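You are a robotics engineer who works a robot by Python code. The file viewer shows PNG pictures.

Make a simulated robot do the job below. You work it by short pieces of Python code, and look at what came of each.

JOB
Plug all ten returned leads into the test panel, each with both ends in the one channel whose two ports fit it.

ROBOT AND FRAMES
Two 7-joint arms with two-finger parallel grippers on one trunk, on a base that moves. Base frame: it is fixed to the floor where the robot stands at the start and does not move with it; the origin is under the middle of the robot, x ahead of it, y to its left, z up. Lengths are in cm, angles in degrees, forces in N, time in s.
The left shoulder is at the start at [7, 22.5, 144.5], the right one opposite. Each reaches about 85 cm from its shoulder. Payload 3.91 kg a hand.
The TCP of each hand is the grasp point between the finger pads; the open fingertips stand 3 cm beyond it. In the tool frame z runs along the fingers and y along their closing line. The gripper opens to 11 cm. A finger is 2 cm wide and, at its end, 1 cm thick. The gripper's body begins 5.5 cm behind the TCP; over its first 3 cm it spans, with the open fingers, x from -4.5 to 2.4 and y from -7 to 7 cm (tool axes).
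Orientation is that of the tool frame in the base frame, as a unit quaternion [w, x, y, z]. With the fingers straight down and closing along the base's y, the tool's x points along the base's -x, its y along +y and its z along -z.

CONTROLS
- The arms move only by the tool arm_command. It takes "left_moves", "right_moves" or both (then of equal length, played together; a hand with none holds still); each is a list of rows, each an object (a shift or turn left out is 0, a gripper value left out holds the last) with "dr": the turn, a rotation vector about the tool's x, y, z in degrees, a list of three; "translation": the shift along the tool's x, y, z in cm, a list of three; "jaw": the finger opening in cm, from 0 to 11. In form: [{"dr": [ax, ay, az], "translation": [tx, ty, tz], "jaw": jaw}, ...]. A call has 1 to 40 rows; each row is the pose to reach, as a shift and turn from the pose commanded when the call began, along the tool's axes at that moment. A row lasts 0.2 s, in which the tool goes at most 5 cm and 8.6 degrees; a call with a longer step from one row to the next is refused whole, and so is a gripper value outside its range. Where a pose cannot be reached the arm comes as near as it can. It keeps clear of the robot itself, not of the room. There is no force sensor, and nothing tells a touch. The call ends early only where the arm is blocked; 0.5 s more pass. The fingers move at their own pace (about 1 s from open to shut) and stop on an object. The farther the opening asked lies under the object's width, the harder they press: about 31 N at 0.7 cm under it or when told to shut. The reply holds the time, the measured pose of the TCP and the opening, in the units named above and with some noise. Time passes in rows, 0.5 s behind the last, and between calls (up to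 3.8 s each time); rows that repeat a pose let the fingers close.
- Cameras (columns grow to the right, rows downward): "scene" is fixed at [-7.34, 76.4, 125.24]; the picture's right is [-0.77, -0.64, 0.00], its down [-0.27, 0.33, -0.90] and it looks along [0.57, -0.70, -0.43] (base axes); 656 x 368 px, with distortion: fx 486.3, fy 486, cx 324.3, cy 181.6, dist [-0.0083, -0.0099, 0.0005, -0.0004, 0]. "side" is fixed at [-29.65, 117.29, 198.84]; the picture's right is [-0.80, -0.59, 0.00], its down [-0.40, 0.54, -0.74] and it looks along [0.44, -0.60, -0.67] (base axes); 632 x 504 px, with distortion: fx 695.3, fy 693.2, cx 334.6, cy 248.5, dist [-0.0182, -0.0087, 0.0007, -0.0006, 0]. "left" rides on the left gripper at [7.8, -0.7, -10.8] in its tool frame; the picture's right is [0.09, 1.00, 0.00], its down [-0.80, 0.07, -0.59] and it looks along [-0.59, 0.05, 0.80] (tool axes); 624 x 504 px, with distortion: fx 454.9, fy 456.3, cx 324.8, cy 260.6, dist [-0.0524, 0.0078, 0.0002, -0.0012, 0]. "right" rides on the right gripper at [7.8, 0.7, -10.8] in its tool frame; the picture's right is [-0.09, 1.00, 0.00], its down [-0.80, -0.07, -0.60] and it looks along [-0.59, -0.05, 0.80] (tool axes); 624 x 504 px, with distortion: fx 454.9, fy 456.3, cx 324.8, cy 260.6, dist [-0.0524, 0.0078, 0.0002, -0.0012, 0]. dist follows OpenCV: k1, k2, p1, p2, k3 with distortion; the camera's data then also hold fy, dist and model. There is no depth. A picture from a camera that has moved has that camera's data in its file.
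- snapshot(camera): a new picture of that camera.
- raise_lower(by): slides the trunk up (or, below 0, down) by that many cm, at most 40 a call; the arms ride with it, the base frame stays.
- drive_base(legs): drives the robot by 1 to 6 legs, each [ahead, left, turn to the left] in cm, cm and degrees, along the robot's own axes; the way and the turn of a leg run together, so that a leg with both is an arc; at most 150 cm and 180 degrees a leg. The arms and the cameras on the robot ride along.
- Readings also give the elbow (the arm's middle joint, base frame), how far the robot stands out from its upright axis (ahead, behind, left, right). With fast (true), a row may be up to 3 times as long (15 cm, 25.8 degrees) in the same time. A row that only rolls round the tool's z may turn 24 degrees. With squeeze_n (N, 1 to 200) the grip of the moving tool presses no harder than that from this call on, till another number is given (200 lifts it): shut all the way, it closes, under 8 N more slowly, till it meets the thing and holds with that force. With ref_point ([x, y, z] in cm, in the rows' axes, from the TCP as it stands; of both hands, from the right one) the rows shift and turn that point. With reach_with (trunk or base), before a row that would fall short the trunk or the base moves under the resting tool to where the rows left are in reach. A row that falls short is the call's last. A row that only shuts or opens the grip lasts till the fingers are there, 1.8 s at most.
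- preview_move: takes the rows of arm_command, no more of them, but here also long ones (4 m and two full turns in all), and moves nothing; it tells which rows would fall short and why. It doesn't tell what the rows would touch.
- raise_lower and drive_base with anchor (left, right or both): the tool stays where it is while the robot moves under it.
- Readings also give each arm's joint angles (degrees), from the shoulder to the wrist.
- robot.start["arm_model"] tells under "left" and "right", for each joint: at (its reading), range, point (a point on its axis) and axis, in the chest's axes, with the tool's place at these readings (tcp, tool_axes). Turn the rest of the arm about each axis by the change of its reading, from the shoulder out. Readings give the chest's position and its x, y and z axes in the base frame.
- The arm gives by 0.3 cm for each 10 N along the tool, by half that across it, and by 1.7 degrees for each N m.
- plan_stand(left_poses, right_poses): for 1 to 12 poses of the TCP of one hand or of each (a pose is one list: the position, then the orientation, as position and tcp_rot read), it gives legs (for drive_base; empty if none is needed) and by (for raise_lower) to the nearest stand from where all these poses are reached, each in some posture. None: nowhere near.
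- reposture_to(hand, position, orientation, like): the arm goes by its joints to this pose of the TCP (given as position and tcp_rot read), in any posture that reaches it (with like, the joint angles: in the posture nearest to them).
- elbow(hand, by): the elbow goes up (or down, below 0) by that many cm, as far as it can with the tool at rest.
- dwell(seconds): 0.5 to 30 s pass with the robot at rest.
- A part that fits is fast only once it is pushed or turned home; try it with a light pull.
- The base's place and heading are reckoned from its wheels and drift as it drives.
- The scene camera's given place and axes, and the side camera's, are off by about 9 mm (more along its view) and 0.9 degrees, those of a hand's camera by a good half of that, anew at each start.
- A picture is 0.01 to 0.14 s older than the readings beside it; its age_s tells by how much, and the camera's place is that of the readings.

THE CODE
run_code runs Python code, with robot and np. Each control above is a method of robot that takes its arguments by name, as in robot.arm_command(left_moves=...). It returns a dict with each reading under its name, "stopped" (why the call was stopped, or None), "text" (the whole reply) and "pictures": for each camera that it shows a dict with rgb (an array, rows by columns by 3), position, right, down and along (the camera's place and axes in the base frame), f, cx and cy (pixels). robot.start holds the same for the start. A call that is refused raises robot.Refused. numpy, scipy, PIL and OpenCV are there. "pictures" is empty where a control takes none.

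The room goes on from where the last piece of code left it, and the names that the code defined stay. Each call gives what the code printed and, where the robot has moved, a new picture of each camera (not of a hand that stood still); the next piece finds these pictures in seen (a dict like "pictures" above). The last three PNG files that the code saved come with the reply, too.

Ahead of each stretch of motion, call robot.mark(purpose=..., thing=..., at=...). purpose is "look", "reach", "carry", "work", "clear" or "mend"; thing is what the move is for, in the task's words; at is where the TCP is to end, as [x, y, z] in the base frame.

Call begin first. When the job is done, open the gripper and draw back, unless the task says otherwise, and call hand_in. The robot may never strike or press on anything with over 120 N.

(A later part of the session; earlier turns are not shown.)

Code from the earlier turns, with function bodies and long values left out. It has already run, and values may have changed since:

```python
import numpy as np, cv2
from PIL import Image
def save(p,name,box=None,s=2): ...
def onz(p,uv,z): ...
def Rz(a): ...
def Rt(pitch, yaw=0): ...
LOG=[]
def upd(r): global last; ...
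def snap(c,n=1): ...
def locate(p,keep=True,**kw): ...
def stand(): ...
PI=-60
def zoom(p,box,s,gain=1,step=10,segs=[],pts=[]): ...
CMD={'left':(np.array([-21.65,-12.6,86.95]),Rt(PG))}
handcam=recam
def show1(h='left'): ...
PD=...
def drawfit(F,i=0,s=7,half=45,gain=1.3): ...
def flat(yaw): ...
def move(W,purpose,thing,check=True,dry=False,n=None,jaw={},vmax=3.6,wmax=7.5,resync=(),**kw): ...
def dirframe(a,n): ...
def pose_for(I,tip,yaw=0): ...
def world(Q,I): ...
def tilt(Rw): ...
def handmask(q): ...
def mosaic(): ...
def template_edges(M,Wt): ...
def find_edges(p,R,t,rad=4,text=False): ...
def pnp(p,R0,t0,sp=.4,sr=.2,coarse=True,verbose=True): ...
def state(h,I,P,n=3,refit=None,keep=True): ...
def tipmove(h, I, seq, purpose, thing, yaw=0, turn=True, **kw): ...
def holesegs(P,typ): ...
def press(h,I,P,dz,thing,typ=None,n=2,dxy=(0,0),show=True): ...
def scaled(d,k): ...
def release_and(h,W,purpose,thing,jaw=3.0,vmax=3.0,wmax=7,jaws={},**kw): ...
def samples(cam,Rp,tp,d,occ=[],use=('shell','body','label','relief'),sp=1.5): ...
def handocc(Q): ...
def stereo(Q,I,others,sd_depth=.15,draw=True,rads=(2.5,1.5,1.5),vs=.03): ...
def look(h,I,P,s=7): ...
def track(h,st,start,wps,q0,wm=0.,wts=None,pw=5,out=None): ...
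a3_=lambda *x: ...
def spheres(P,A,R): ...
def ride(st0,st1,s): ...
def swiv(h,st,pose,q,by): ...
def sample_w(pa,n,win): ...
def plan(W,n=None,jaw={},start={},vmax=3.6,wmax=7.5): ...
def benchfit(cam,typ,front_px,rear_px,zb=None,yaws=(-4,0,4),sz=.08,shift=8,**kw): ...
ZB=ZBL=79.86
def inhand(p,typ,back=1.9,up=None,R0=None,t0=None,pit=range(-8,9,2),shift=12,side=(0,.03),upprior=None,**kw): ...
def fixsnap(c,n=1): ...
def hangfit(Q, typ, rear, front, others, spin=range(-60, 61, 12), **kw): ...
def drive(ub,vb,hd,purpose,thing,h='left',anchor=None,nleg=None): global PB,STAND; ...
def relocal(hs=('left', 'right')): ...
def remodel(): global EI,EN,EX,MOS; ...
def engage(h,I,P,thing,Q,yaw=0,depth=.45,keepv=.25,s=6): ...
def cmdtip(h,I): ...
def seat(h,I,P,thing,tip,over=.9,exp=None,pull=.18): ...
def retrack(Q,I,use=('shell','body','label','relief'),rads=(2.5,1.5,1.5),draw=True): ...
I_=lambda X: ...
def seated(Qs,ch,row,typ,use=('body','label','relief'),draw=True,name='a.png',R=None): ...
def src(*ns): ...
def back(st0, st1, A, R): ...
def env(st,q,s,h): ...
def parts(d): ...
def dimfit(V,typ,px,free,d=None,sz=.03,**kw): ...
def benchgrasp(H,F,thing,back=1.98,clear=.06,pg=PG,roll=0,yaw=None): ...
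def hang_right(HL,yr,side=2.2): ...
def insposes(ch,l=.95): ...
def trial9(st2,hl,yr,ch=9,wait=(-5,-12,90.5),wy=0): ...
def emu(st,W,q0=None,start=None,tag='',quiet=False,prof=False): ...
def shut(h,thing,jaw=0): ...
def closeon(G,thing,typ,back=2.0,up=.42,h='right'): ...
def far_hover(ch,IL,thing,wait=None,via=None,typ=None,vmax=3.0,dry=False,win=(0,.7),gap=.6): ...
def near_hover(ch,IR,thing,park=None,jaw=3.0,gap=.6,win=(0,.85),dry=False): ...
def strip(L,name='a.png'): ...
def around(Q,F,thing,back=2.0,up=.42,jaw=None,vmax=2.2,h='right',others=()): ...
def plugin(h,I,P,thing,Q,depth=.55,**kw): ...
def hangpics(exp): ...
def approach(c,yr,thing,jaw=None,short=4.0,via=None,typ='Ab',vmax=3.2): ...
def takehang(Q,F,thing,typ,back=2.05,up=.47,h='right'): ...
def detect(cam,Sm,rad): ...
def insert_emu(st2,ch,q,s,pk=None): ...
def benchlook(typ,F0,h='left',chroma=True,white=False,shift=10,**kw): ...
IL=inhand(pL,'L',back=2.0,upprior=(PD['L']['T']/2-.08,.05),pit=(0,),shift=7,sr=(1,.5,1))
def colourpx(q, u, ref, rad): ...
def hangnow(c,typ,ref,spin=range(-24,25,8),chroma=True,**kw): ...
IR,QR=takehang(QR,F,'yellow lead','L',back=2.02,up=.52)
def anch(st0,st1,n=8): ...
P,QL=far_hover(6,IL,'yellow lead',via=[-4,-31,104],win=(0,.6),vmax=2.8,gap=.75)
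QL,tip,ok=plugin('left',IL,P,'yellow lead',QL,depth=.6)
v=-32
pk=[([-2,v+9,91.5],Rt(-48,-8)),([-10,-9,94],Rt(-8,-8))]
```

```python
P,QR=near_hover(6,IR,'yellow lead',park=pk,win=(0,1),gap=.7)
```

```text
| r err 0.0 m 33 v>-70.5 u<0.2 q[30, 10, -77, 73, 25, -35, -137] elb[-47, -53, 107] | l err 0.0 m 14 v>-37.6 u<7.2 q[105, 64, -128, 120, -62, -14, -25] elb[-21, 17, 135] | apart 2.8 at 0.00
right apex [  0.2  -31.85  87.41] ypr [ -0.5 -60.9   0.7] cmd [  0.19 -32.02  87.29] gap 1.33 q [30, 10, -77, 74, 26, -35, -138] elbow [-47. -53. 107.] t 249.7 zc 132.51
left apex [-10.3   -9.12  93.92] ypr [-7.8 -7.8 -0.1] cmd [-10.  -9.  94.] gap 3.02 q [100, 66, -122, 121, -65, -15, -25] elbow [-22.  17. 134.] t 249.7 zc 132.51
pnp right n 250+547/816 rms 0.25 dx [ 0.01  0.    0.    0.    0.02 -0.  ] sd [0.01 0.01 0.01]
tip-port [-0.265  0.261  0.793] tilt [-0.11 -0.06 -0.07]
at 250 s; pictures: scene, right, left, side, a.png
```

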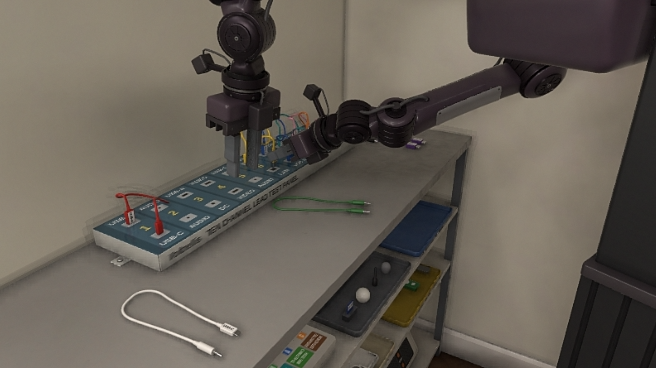

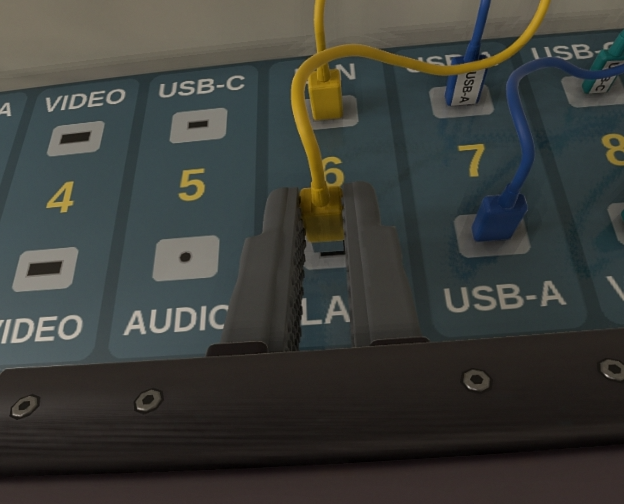

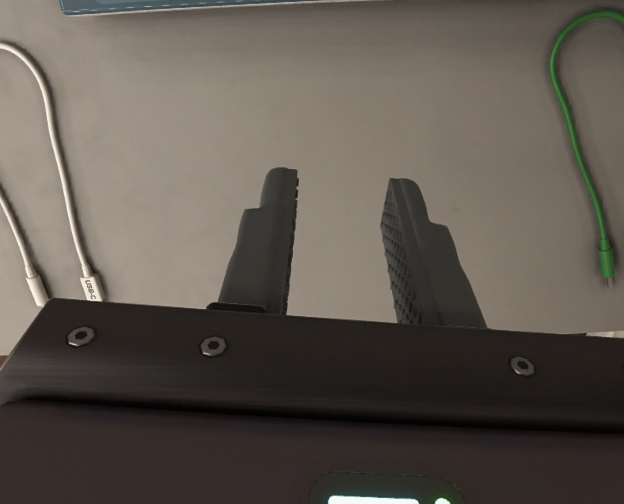

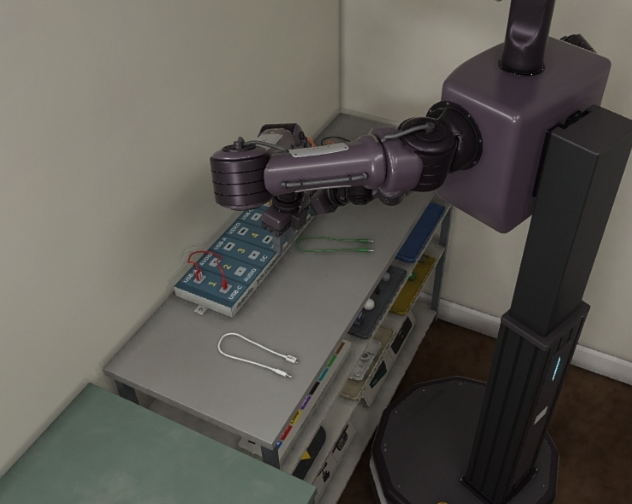

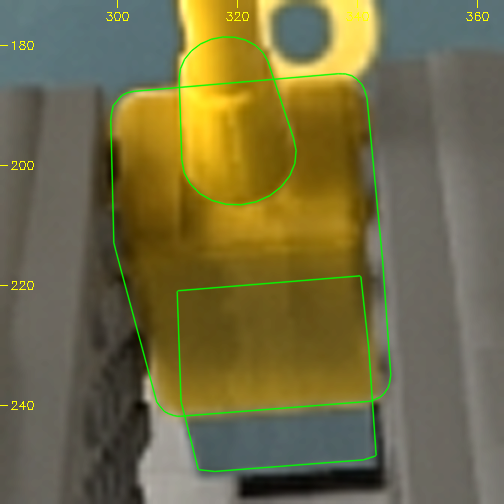

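```python
QR,tip,ok=plugin('right',IR,P,'yellow lead',QR,depth=.6)
```

```text
pnp right n 229+530/780 rms 0.27 dx [-0.07  0.01  0.02  0.02  0.    0.01] sd [0.01 0.01 0.01]
tip-port [ 0.039 -0.005 -0.531] tilt [-0.05 -0.21 -0.11]
commanded tip [ 0.    0.02 -0.6 ] short by [ 0.04 -0.02  0.07] gap 1.33 t 251.3
pnp right n 216+532/770 rms 0.27 dx [-0.04  0.   -0.01  0.03 -0.13 -0.03] sd [0.01 0.01 0.01]
tip-port [ 0.056  0.017 -1.245] tilt [ 0.19 -1.02 -0.14]
commanded tip [ 0.    0.02 -2.  ] short by [ 0.06 -0.    0.76] gap 1.33 t 252.6
pnp right n 218+533/773 rms 0.28 dx [-0.    0.05 -0.03  0.03 -0.02  0.01] sd [0.01 0.01 0.01]
tip-port [ 0.043  0.013 -1.245] tilt [0.04 0.04 0.13]
commanded tip [ 0.04  0.02 -1.06] short by [ 0.   -0.   -0.18] gap 1.33 t 253.7
HOLDS body front above panel -0.04
at 254 s; pictures: scene, right, side, b.png, a.png
```

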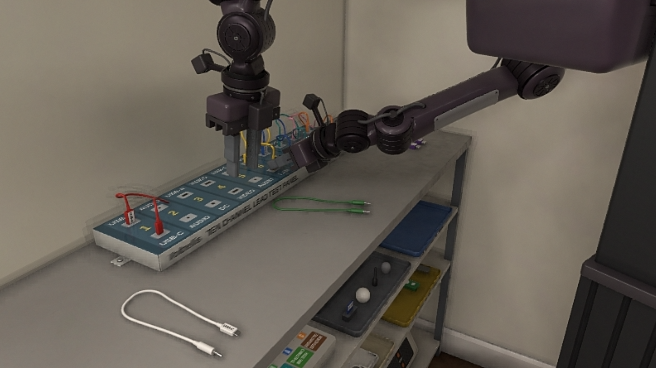

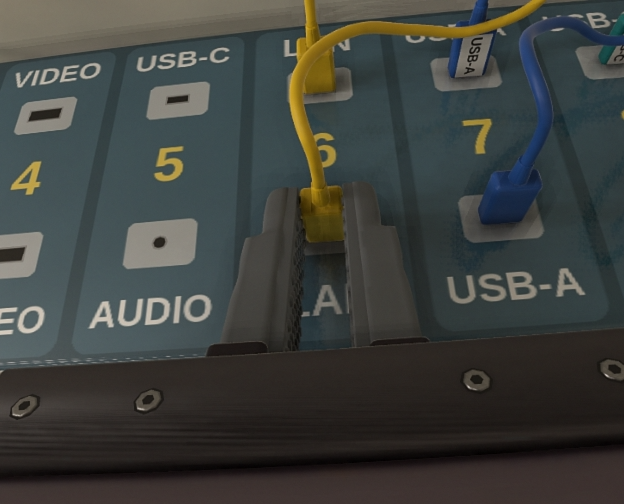

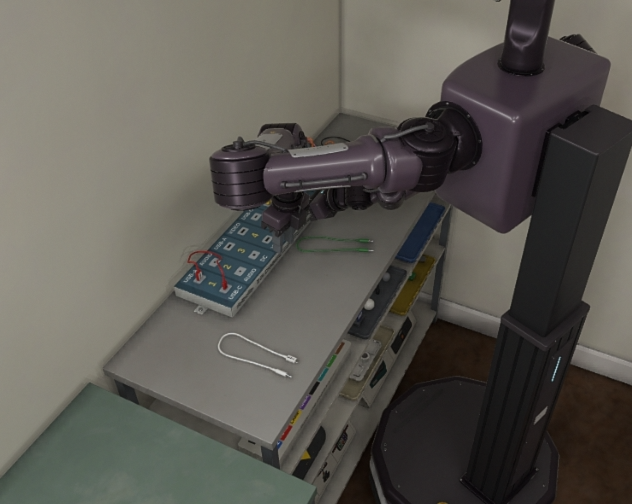

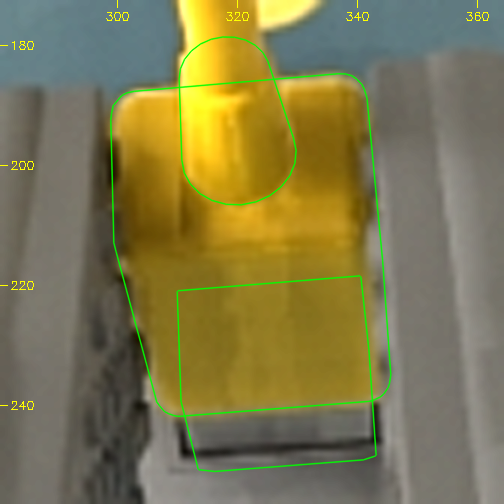

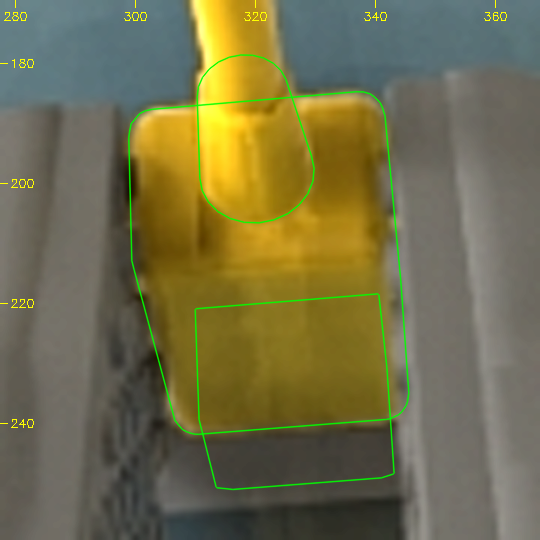

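```python
HW=handcam(snap('left',2)); print(onz(HW,[(88,277),(31,277)],ZBL+.4).round(2))
st=stand(); b0=CMD['right'][0]; gw=np.array([-21.5,9.2,79.9])
for SB in ((-59,-8,-13,132.4),(-59,-10,-8,132.4),(-59,-12,-5,132.4)):
    Rr_=back(st,SB,[-17,-14,91.5],Rt(PI,18)); print(SB,Rr_[0].round(1))
    q,s=emu(st,{'right':[(b0+[-3,0,1.2],Rt(PI)),Rr_]},tag='  clear'); s=ride(st,SB,s); print('  left after ride',s['left'][0].round(1))
    q,s=emu(SB,{'left':[(gw+[0,0,3.3],Rt(30,0)),(gw,Rt(30,0))]},q,s,'  white')
    HL=(np.array([-14,-4,116.5]),Rt(-28,-10)); q,s=emu(SB,{'left':[(gw+[0,0,5],Rt(29,0)),([-19,7,100],Rt(18,-4)),([-17,3,110.5],Rt(-3,-8)),HL]},q,s,'  lift')
    hv,G=hang_right(HL,20); q,s=emu(SB,{'right':[hv,G]},q,s,'  take'); insert_emu(SB,5,q,s)
```

```text
[[-21.51   9.43  80.26]
 [-21.3   13.75  80.26]]
(-59, -8, -13, 132.4) [-17.2 -32.5  91.4]
  clear | r err 0.0 m 25 v>-70.7 u<0.1 q[24, 38, -89, 113, 36, -38, -147] elb[-56, -64, 110] | apart 14.1 at 0.30
  left after ride [-13.   10.3  94.1]
  white | l err 0.0 m 14 v>2.2 u<-4.1 q[77, 41, -124, 84, -64, 19, -35] elb[-21, 25, 126] | apart 14.9 at 1.00
  lift | l err 0.0 m  3 v>-9.1 u<-4.1 q[135, 41, -112, 137, -75, 2, 6] elb[-27, 26, 149] | apart 14.3 at 1.00
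  take | r err 0.0 m 22 v>-56.6 u<-8.6 q[29, 13, -89, 88, 29, -40, -142] elb[-44, -39, 107] | apart 10.0 at 0.80
  far 5 | l err 0.0 m  3 v>-31.3 u<7.6 q[64, -20, -136, 28, -35, -42, -17] elb[-26, -4, 119] | r err 0.0 m 31 v>-63.2 u<-5.0 q[32, 53, -74, 97, 14, -29, -116] elb[-52, -56, 116] | apart 3.3 at 1.00
  near | l err 0.0 m  5 v>-30.9 u<7.2 q[93, 25, -111, 101, -69, -16, -4] elb[-18, 17, 133] | r err 0.0 m 47 v>-63.0 u<0.4 q[34, 26, -80, 77, 22, -34, -123] elb[-45, -46, 110] | apart 3.5 at 0.00
(-59, -10, -8, 132.4) [-17.9 -34.1  91.4]
  clear | r err 0.0 m 22 v>-70.4 u<0.1 q[23, 37, -91, 113, 45, -40, -150] elb[-56, -63, 109] | apart 14.1 at 0.30
  left after ride [-14.8  12.2  94.1]
  white | l err 0.0 m 13 v>2.0 u<-4.1 q[77, 36, -124, 79, -66, 21, -39] elb[-23, 24, 126] | apart 14.9 at 1.00
  lift | l err 0.0 m  4 v>-9.1 u<-4.1 q[133, 40, -111, 135, -73, 1, 1] elb[-29, 26, 149] | apart 14.3 at 1.00
  take | r err 0.0 m 20 v>-57.5 u<-8.6 q[29, 13, -89, 88, 34, -42, -142] elb[-42, -40, 107] | apart 10.0 at 0.80
  far 5 | l err 0.0 m  1 v>-31.3 u<7.6 q[63, -22, -135, 27, -31, -42, -23] elb[-28, -4, 119] | r err 0.0 m 30 v>-65.6 u<-5.0 q[30, 58, -76, 101, 20, -32, -114] elb[-50, -59, 117] | apart 3.3 at 1.00
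  near | l err 0.0 m  3 v>-30.9 u<7.2 q[92, 22, -109, 99, -69, -16, -9] elb[-20, 17, 133] | r err 0.0 m 43 v>-65.4 u<0.4 q[33, 29, -81, 81, 26, -38, -122] elb[-42, -48, 110] | apart 3.5 at 0.00
(-59, -12, -5, 132.4) [-18.1 -34.3  91.4]
  clear | r err 0.0 m 19 v>-69.5 u<0.1 q[22, 35, -92, 112, 50, -42, -153] elb[-56, -63, 109] | apart 14.1 at 0.30
  left after ride [-16.   12.5  94.1]
  white | l err 0.0 m 12 v>1.8 u<-4.1 q[78, 33, -125, 76, -67, 22, -43] elb[-24, 23, 126] | apart 14.9 at 1.00
  lift | l err 0.0 m  4 v>-9.1 u<-4.2 q[133, 41, -111, 134, -72, 0, -3] elb[-31, 26, 148] | apart 14.3 at 1.00
  take | r err 0.0 m 18 v>-58.0 u<-8.6 q[29, 12, -90, 87, 37, -44, -142] elb[-40, -41, 107] | apart 10.0 at 0.80
  far 5 | l err 0.0 m  1 v>-31.3 u<7.6 q[64, -22, -135, 29, -29, -42, -25] elb[-28, -5, 119] | r err 0.0 m 30 v>-67.4 u<-5.0 q[30, 59, -78, 104, 24, -35, -115] elb[-48, -60, 118] | apart 3.3 at 1.00
  near | l err 0.0 m  4 v>-30.9 u<7.2 q[92, 22, -110, 99, -68, -16, -12] elb[-21, 17, 133] | r err 0.0 m 41 v>-67.2 u<0.4 q[33, 30, -82, 82, 30, -40, -122] elb[-41, -49, 110] | apart 3.5 at 0.00
at 254 s; pictures: none, as the robot has not moved
```

```python
SB=(-59,-10,-14,132.4)
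release_and('right',{'right':[(b0+[-3,0,1.2],Rt(PI)),([-15,-33,91],Rt(PI,10))]},'clear','yellow lead',jaw=2.6,vmax=3.4)
drive(SB[0],SB[1],SB[2],'reach','white lead'); Q=relocal(); show1('left'); show1('right')
H=handcam(snap('left',3)); save(H,'a.png',(150,100,500,360),3)
```

```text
right apex [-14.93 -33.22  91.06] ypr [ 10.  -59.7   0.3] cmd [-15. -33.  91.] gap 2.62 q [22, 36, -84, 110, 31, -38, -146] elbow [-57. -63. 109.] t 256.2 zc 132.39
legs [[-3.5, 10.5, 6.6]] stand [-58.7 -10.1 -14.4 132.3] t 258.0
pnp: few edges 0
pnp right n 198+250/448 rms 0.21 dx [0.02 0.13 0.07 0.01 0.09 0.15] sd [0.02 0.02 0.03]
HE L [-0.01 -0.55 -0.5   0.22 -0.09 -0.27] R [ 0.13  0.03  0.09 -0.28 -0.01  0.25] finger [0.951 0.077] dz 0.12 stand [-0.    0.04  0.21] cost 88.5/400
stand [-58.7 -10.1 -14.2 132.3]
left apex [-12.07   7.3   93.88] ypr [-1.1 -7.9 -0.2] cmd [-12.07   7.3   93.88] gap 3.02 q [101, 66, -122, 121, -65, -15, -25] elbow [-27.  32. 134.] t 258.0 zc 132.42
right apex [-14.2  -17.2   90.91] ypr [ 16.5 -59.7   0.1] cmd [-14.2  -17.2   90.91] gap 2.62 q [22, 36, -84, 110, 31, -38, -146] elbow [-52. -52. 109.] t 258.0 zc 132.42
at 258 s; pictures: scene, right, left, side, a.png
```

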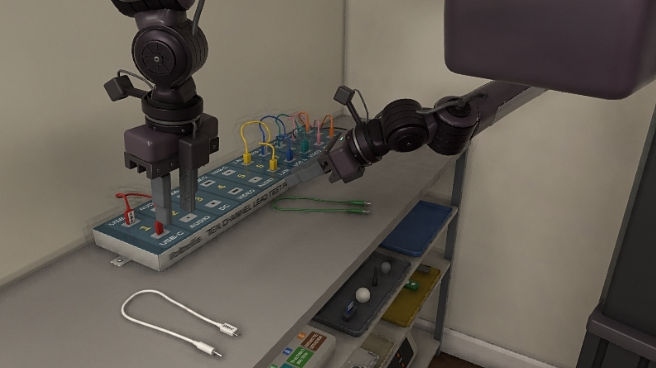

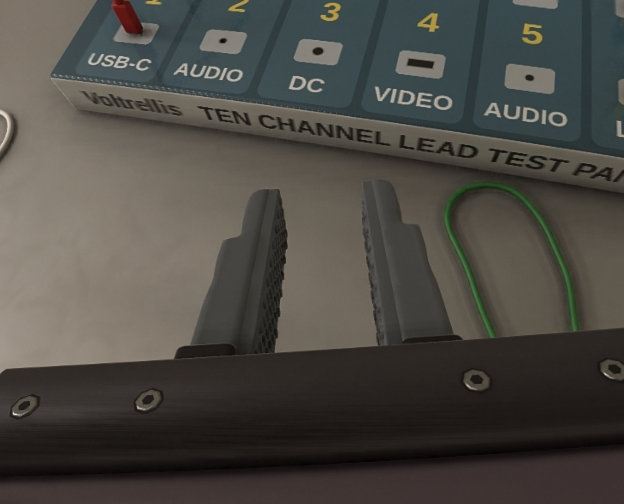

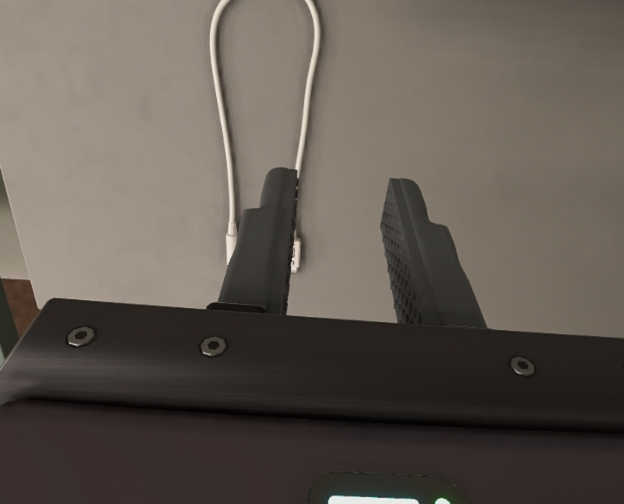

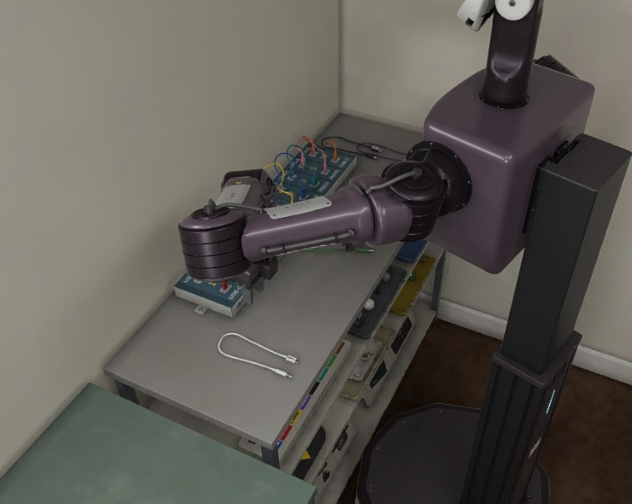

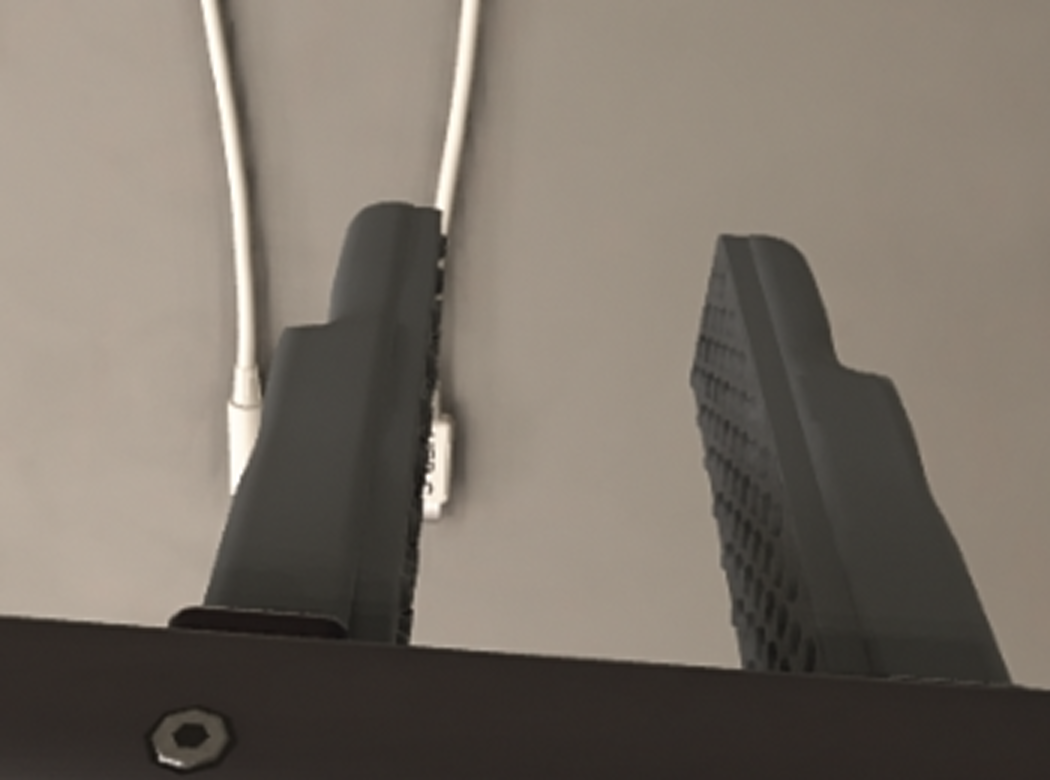

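```python
W={'left':[([-21.0,9.4,83.3],Rt(30,-2))]}; emu(stand(),W); move(W,'reach','white lead',vmax=2.6,jaw={'left':2.6})
H,F=benchlook('C',dict(t=np.array([-23.6,9.4,80.2]),R=flat(-2)),chroma=False,white=True,use=('body','relief','shell'))
```

```text
| l err 0.0 m 16 v>1.7 u<-3.5 q[82, 48, -124, 90, -68, 19, -38] elb[-21, 26, 128] | apart 16.8 at 0.40
left apex [-21.02   9.28  83.25] ypr [-2.1 29.9 -0.2] cmd [-21.    9.4  83.3] gap 2.62 q [83, 49, -125, 92, -67, 18, -37] elbow [-21.  26. 129.] t 259.8 zc 132.33
fit n 94 chi 0.45 dx [-0.03 -0.04 -0.01  0.01  0.25 -1.94] sd [0.06 0.01 0.05 0.87 0.51 0.28] {}
plug front [-23.59   9.45  80.18] bench 79.85 ypr [ 0.1 -0.2 -0. ]
at 260 s; pictures: scene, left, side, a.png
```

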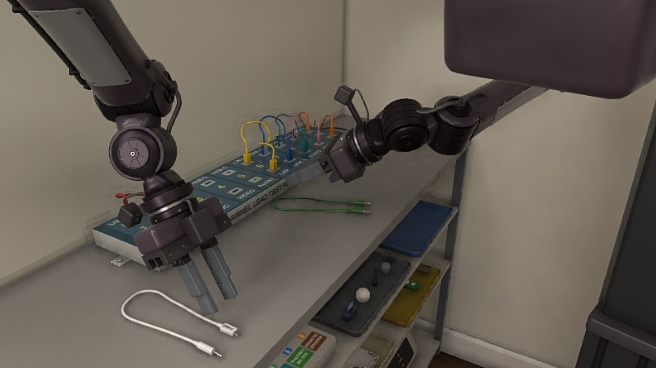

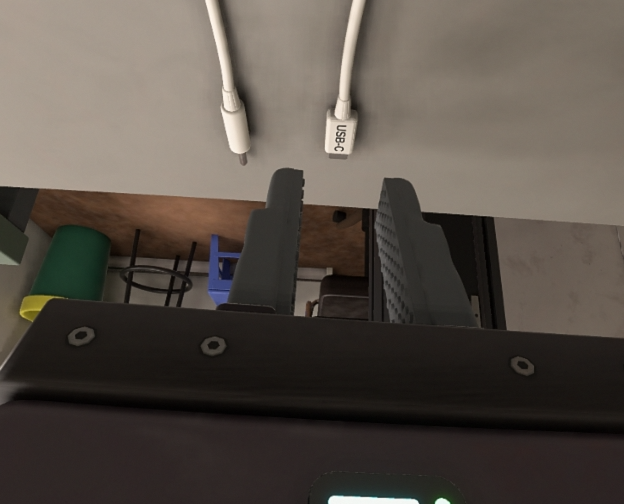

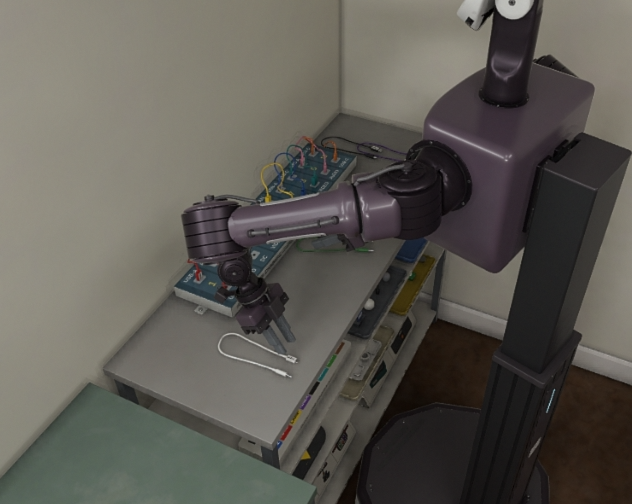

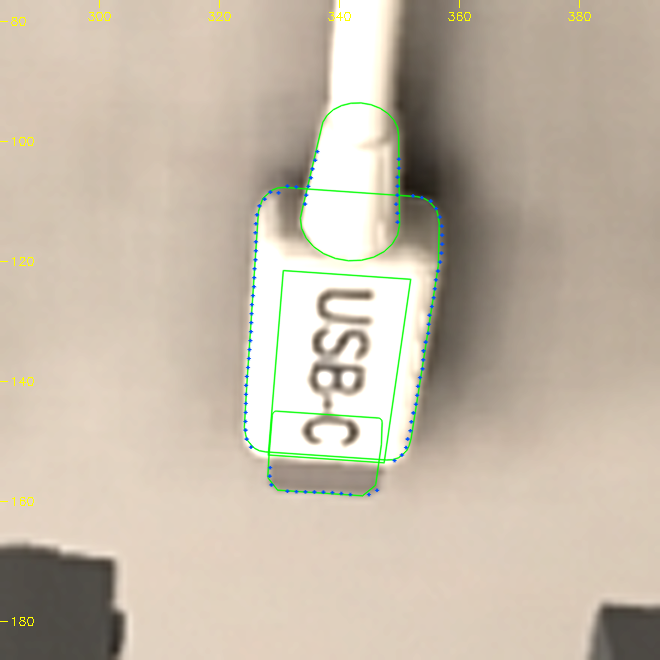

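```python
benchgrasp(H,F,'white lead',back=2.0,clear=.05)
pL=snap('left',3); IL=inhand(pL,'Cb',back=2.0,upprior=(PD['C']['T']/2-.05,.04),pit=(0,),shift=7,sr=(1,.7,1)); Image.fromarray(drawfit(IL,0,6,45,1.1)).save('a.png')
```

```text
left apex [-21.73   9.62  79.96] ypr [ 0.4 30.2  0.3] cmd [-21.59   9.45  79.9 ] gap 1.06 q [77, 48, -123, 88, -65, 17, -37] elbow [-22.  26. 127.] t 261.6 zc 132.36
fit n 49 chi 0.86 dx [-0.09  0.01  0.03  0.11  0.59  0.73] sd [0.06 0.02 0.03 0.87 0.38 0.52] {}
in hand: front/side/up [1.895 0.01  0.266] rot [0.11 0.59 0.73] tip [2.615 0.019 0.258] coarse 0.148 (0, 0, 0)
at 262 s; pictures: scene, left, side, a.png
```

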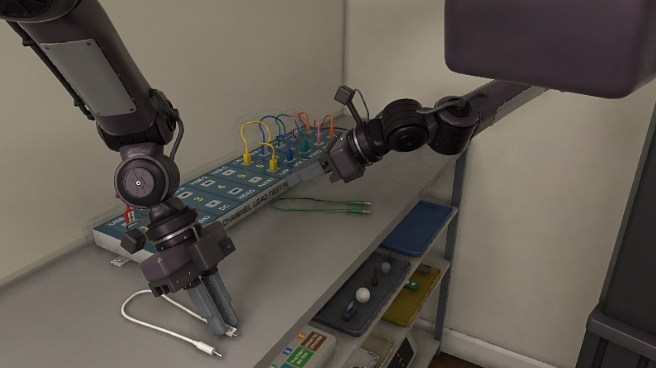

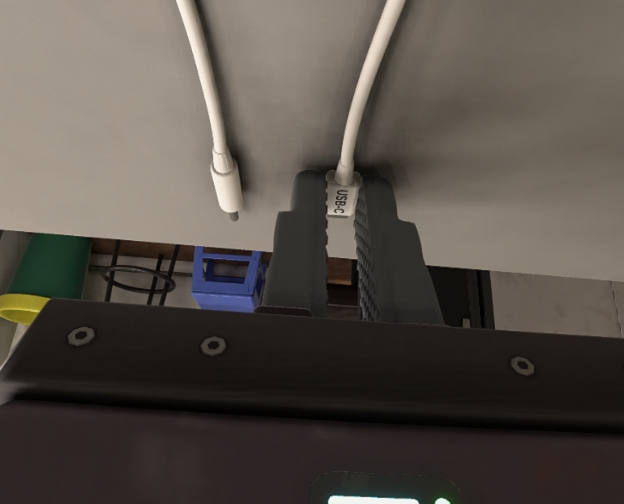

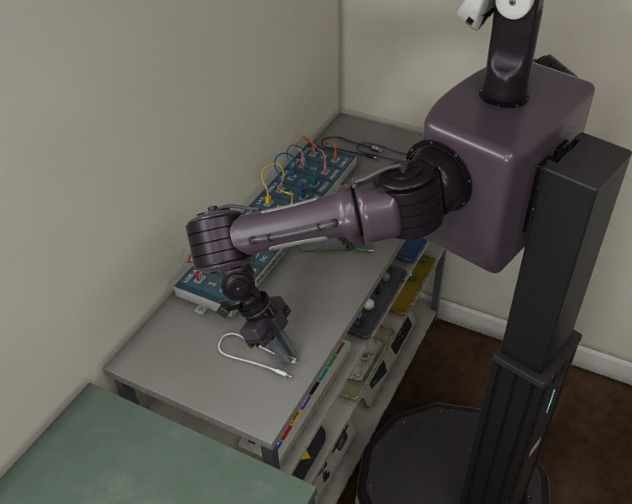

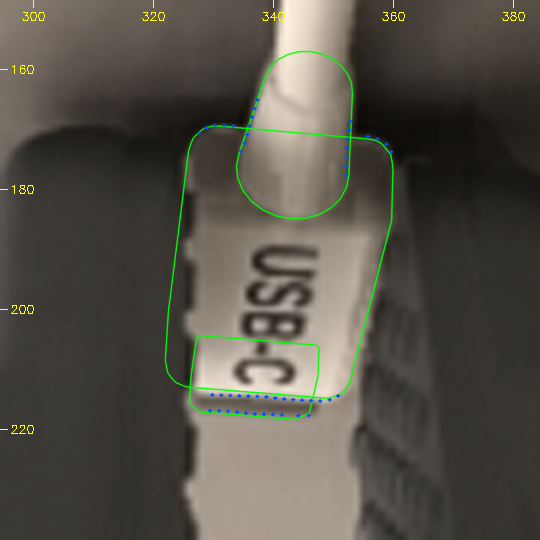

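```python
a=CMD['left'][0]
W={'left':[(a+[0,0,5],Rt(29,0)),([-19.5,8,100],Rt(19,-3)),([-18,5.5,110.5],Rt(3,-6)),([-14.5,-3,116.5],Rt(-27,-10))]}
emu(stand(),W); move(W,'carry','white lead',vmax=2.4,wmax=5)
```

```text
| l err 0.3 m  0 v>-8.2 u<-3.9 q[144, 49, -119, 143, -73, 5, 4] elb[-29, 27, 149] | apart 15.7 at 1.00
left apex [-14.4   -3.17 116.36] ypr [ -9.9 -26.7  -0. ] cmd [-14.5  -3.  116.5] gap 1.06 q [143, 49, -117, 143, -75, 5, 5] elbow [-28.  27. 149.] t 267.0 zc 132.45
at 267 s; pictures: scene, left, side
```

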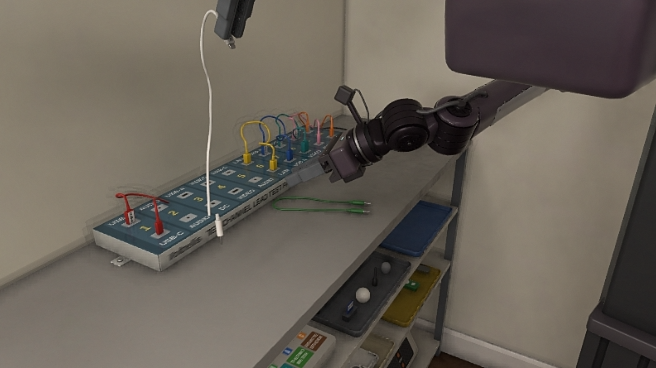

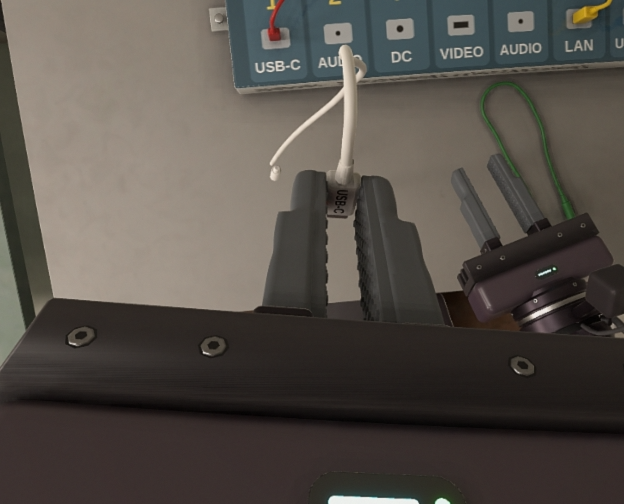

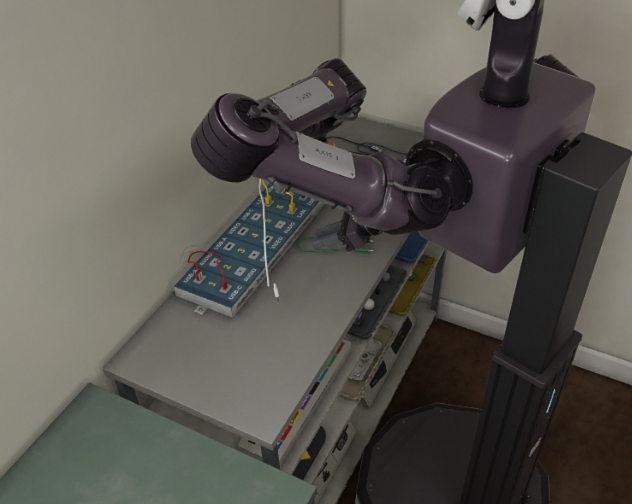

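```python
S1,S2,QL=hangpics(CMD['left'][0]+Rz(-10)@[5,2.5,-28.6])
```

```text
at 272 s; pictures: a.png
```

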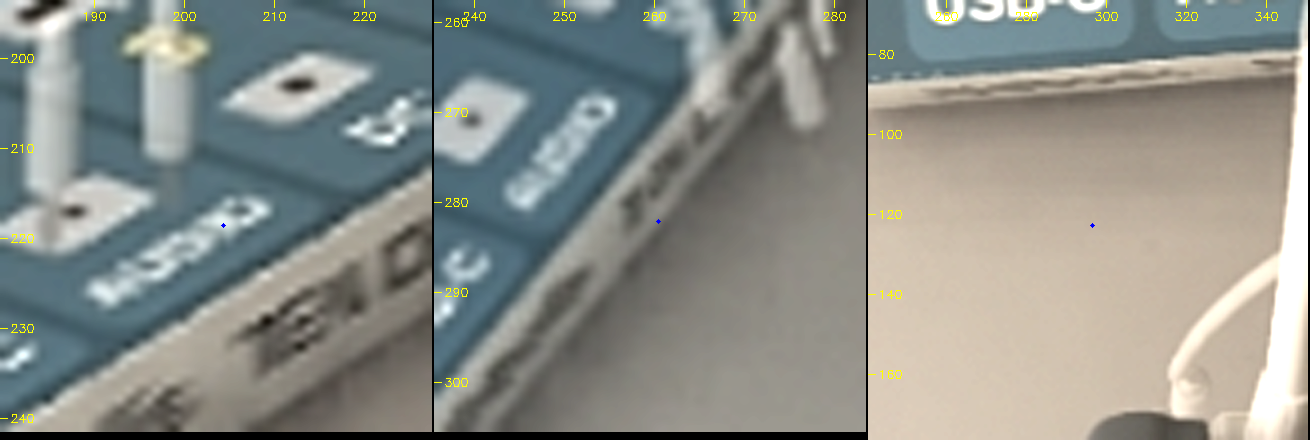

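```python
S1,S2,QL=hangpics(CMD['left'][0]+Rz(-10)@[5,2.5,-28.6]); save(S1,'b.png',(100,0,330,280),3)
```

```text
at 276 s; pictures: a.png, b.png
```

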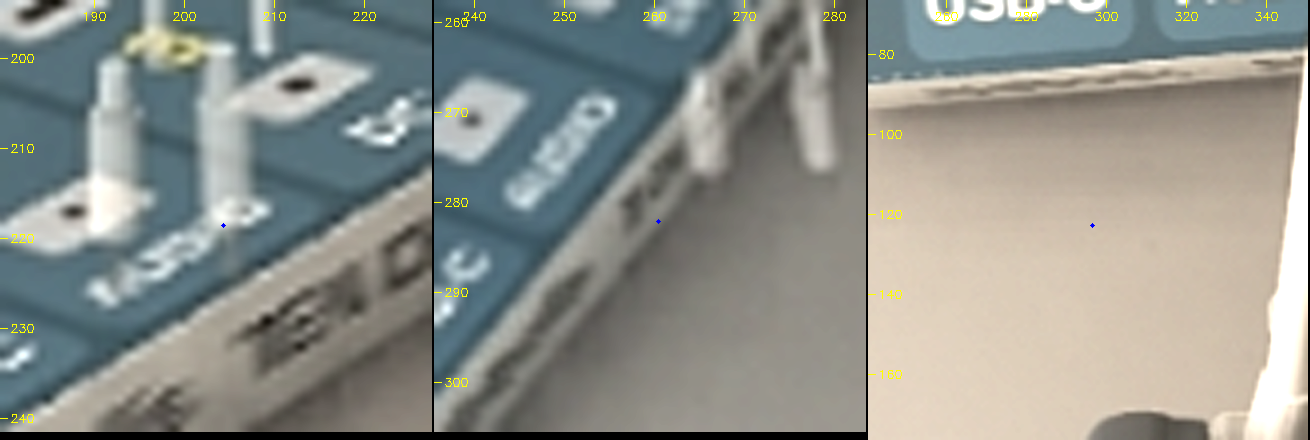

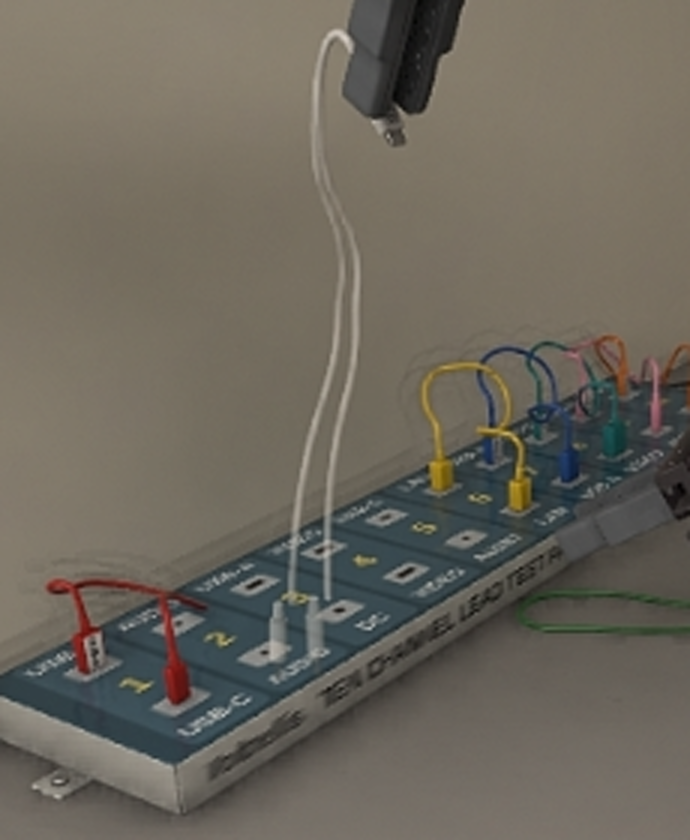

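```python
L=[robot.snapshot(camera='scene')['pictures']['scene']['rgb'][150:260,160:260] for i in range(8)]
strip([cv2.resize(l,None,fx=1.6,fy=1.6) for l in L])
```

```text
at 278 s; pictures: a.png
```

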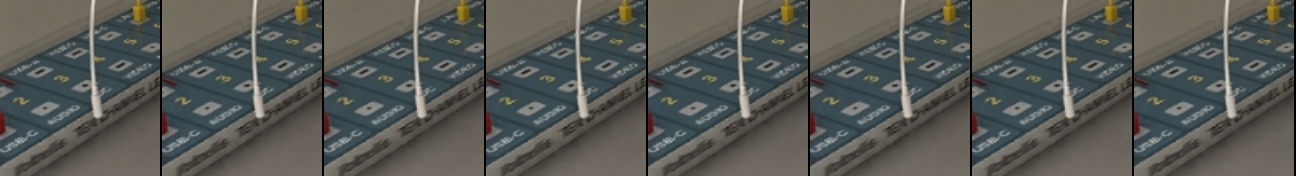

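```python
c=CMD['left'][0]+Rz(-10)@[5,2.0,-28.6]; print(c)
QR,u=approach(c,18,'white lead',short=6.5,typ='AU',vmax=2.6)
```

```text
[-9.229 -1.899 87.9  ]
 | r err 0.0 m 19 v>-58.2 u<-13.4 q[24, 12, -93, 94, 42, -44, -153] elb[-47, -41, 105] | apart 11.9 at 1.00
right apex [-14.9   -3.79  89.93] ypr [ 17.6 -59.3   0.2] cmd [-14.98  -3.77  89.75] gap 2.62 q [22, 12, -91, 95, 43, -42, -156] elbow [-48. -41. 105.] t 280.4 zc 132.42
[[310.8  70.7]
 [316.4 111.1]]
at 280 s; pictures: scene, right, side, a.png
```

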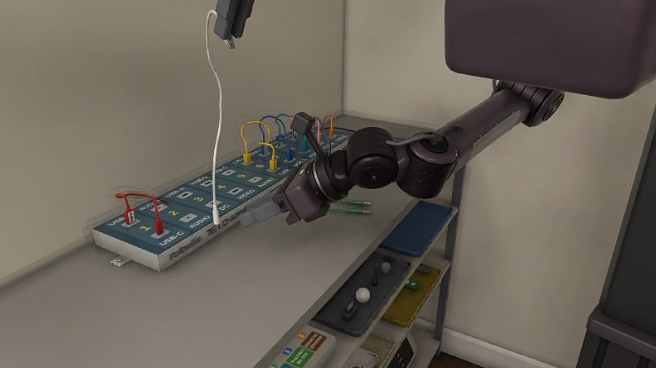

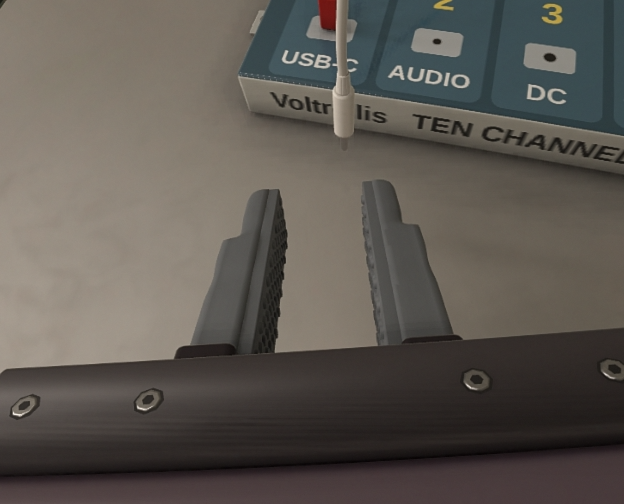

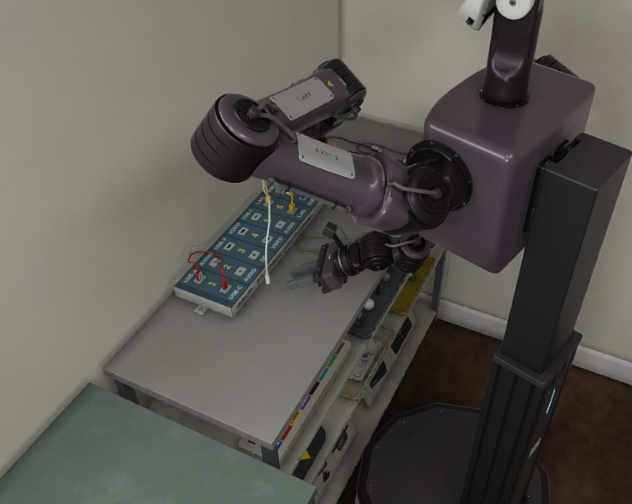

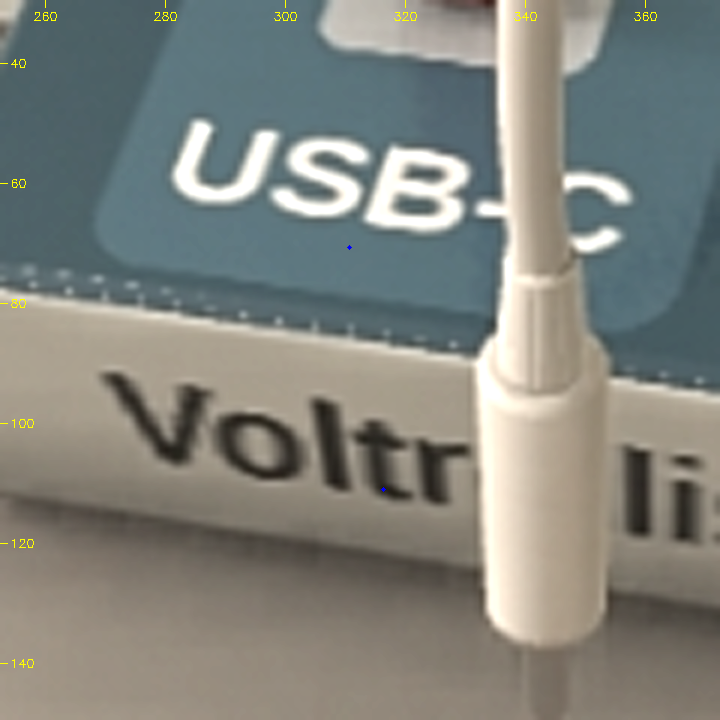

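```python
A_=snap('right'); upd(robot.dwell(seconds=.5)); B_=snap('right'); C_=snap('right')
strip([zoom(q,(290,60,400,170),4,1.1,20) for q in (A_,B_,C_)])
```

```text
at 281 s; pictures: scene, side, a.png
```

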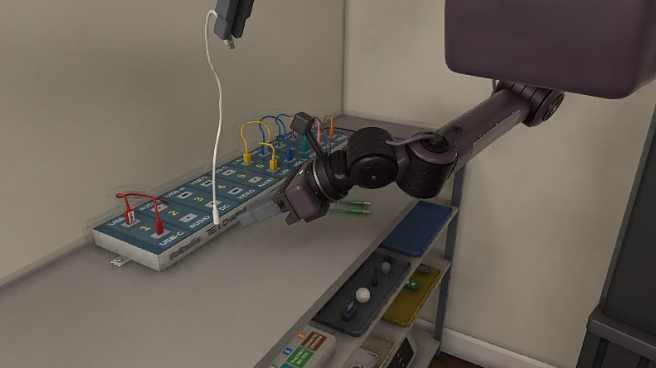

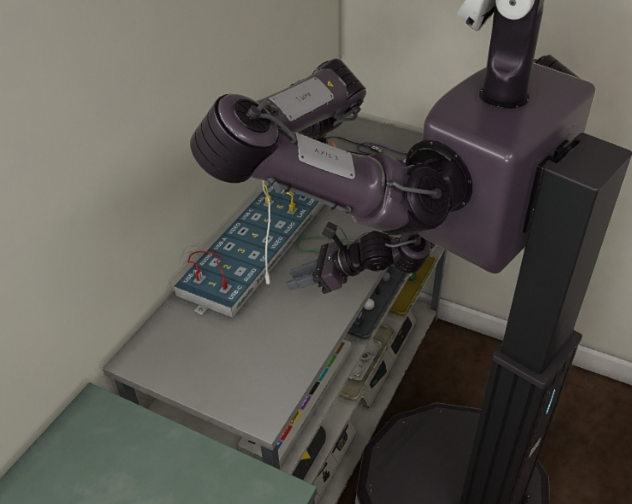

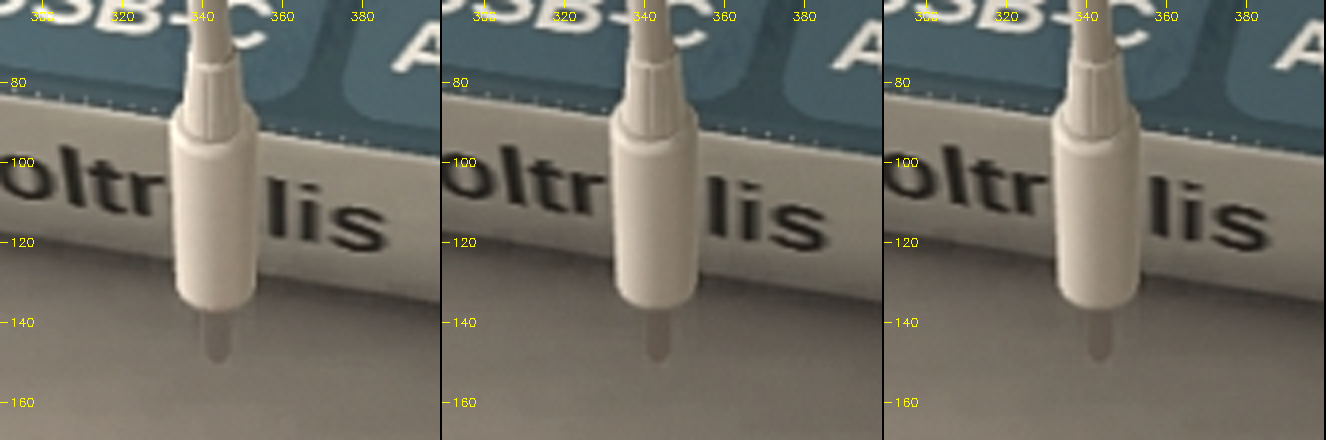

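```python
QR=locate(snap('right',3),verbose=False); S1=fixsnap('scene',3); S2=fixsnap('side',3)
F=hangfit(QR,'AU',(342.5,90),(343.3,131),[(S1,(216.3,216.5)),(S2,(267.3,277))]); print(F['R'].round(3))
```

```text
fit n 150 chi 0.52 dx [ 0.07 -0.   -0.17  0.05  4.24 -0.02] sd [0.09 0.08 0.07 8.97 0.82 0.44] {}
tri [-9.75 -3.41 87.68] [array([ 1.8, -0.7]), array([-0.1, -1. ]), array([0.1, 1. ])] coarse 0.108 front [-9.78 -3.29 86.39] grip ypr [ 13.  -58.2   3.4]
[[-0.038  0.274 -0.961]
 [ 0.022 -0.961 -0.275]
 [-0.999 -0.031  0.031]]
at 281 s; pictures: a.png
```

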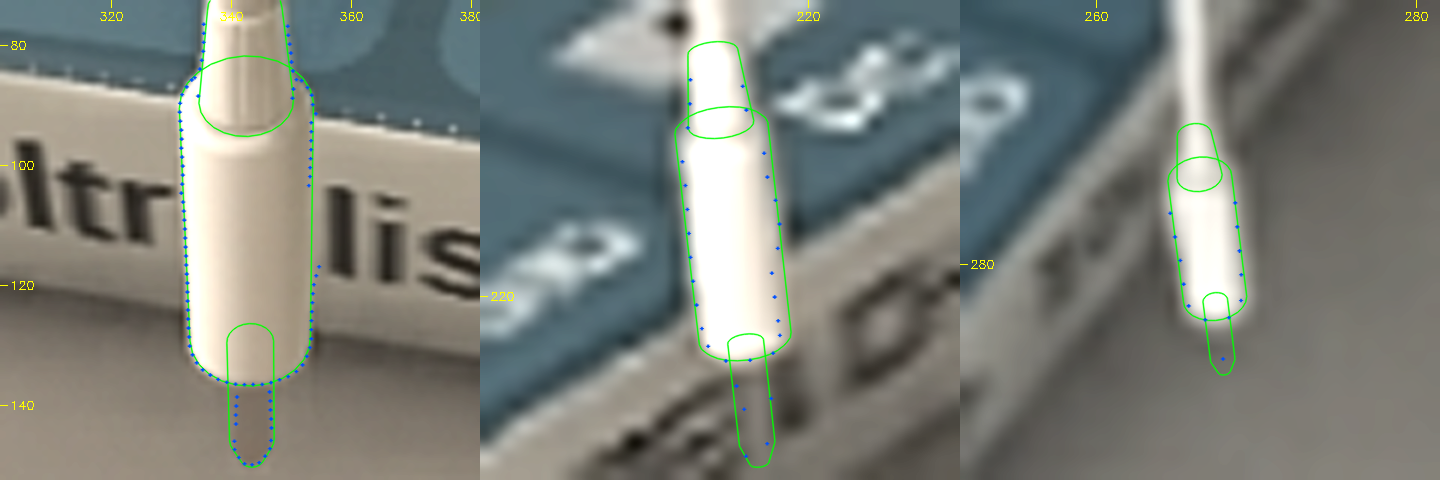

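```python
F['R']=dirframe(F['R'][:,0],Rz(18)@[-1,0,0])
IR,QR=takehang(QR,F,'white lead','AU',back=2.03,up=.58)
far_hover(5,IL,'white lead',dry=True,via=[-5,-14,104],win=(0,.62))
```

```text
right apex [-9.24 -3.02 88.14] ypr [ 15.4 -57.7   3.5] cmd [-9.15 -3.16 88.4 ] gap 0.74 q [24, 8, -83, 85, 28, -40, -147] elbow [-46. -39. 105.] t 283.1 zc 132.42
expected [1.87 0.13 0.48] pitch 0.6
fit n 49 chi 0.71 dx [ 0.06  0.01 -0.01  0.02  0.95 -0.06] sd [0.1  0.01 0.05 1.   0.54 0.22] {}
in hand: front/side/up [ 1.913 -0.019  0.445] rot [ 0.02  0.95 -0.06] tip [ 3.273 -0.021  0.423] coarse 0.115 (0, 0, 0)
 | l err 0.0 m  1 v>-32.0 u<7.2 q[73, -15, -138, 45, -43, -44, -4] elb[-23, -5, 122] | r err 0.0 m 26 v>-64.1 u<-5.0 q[27, 49, -69, 99, 14, -31, -121] elb[-53, -57, 114] | apart 3.2 at 1.00
rows 22 every row is in reach
at 283 s; pictures: scene, right, side, b.png
```

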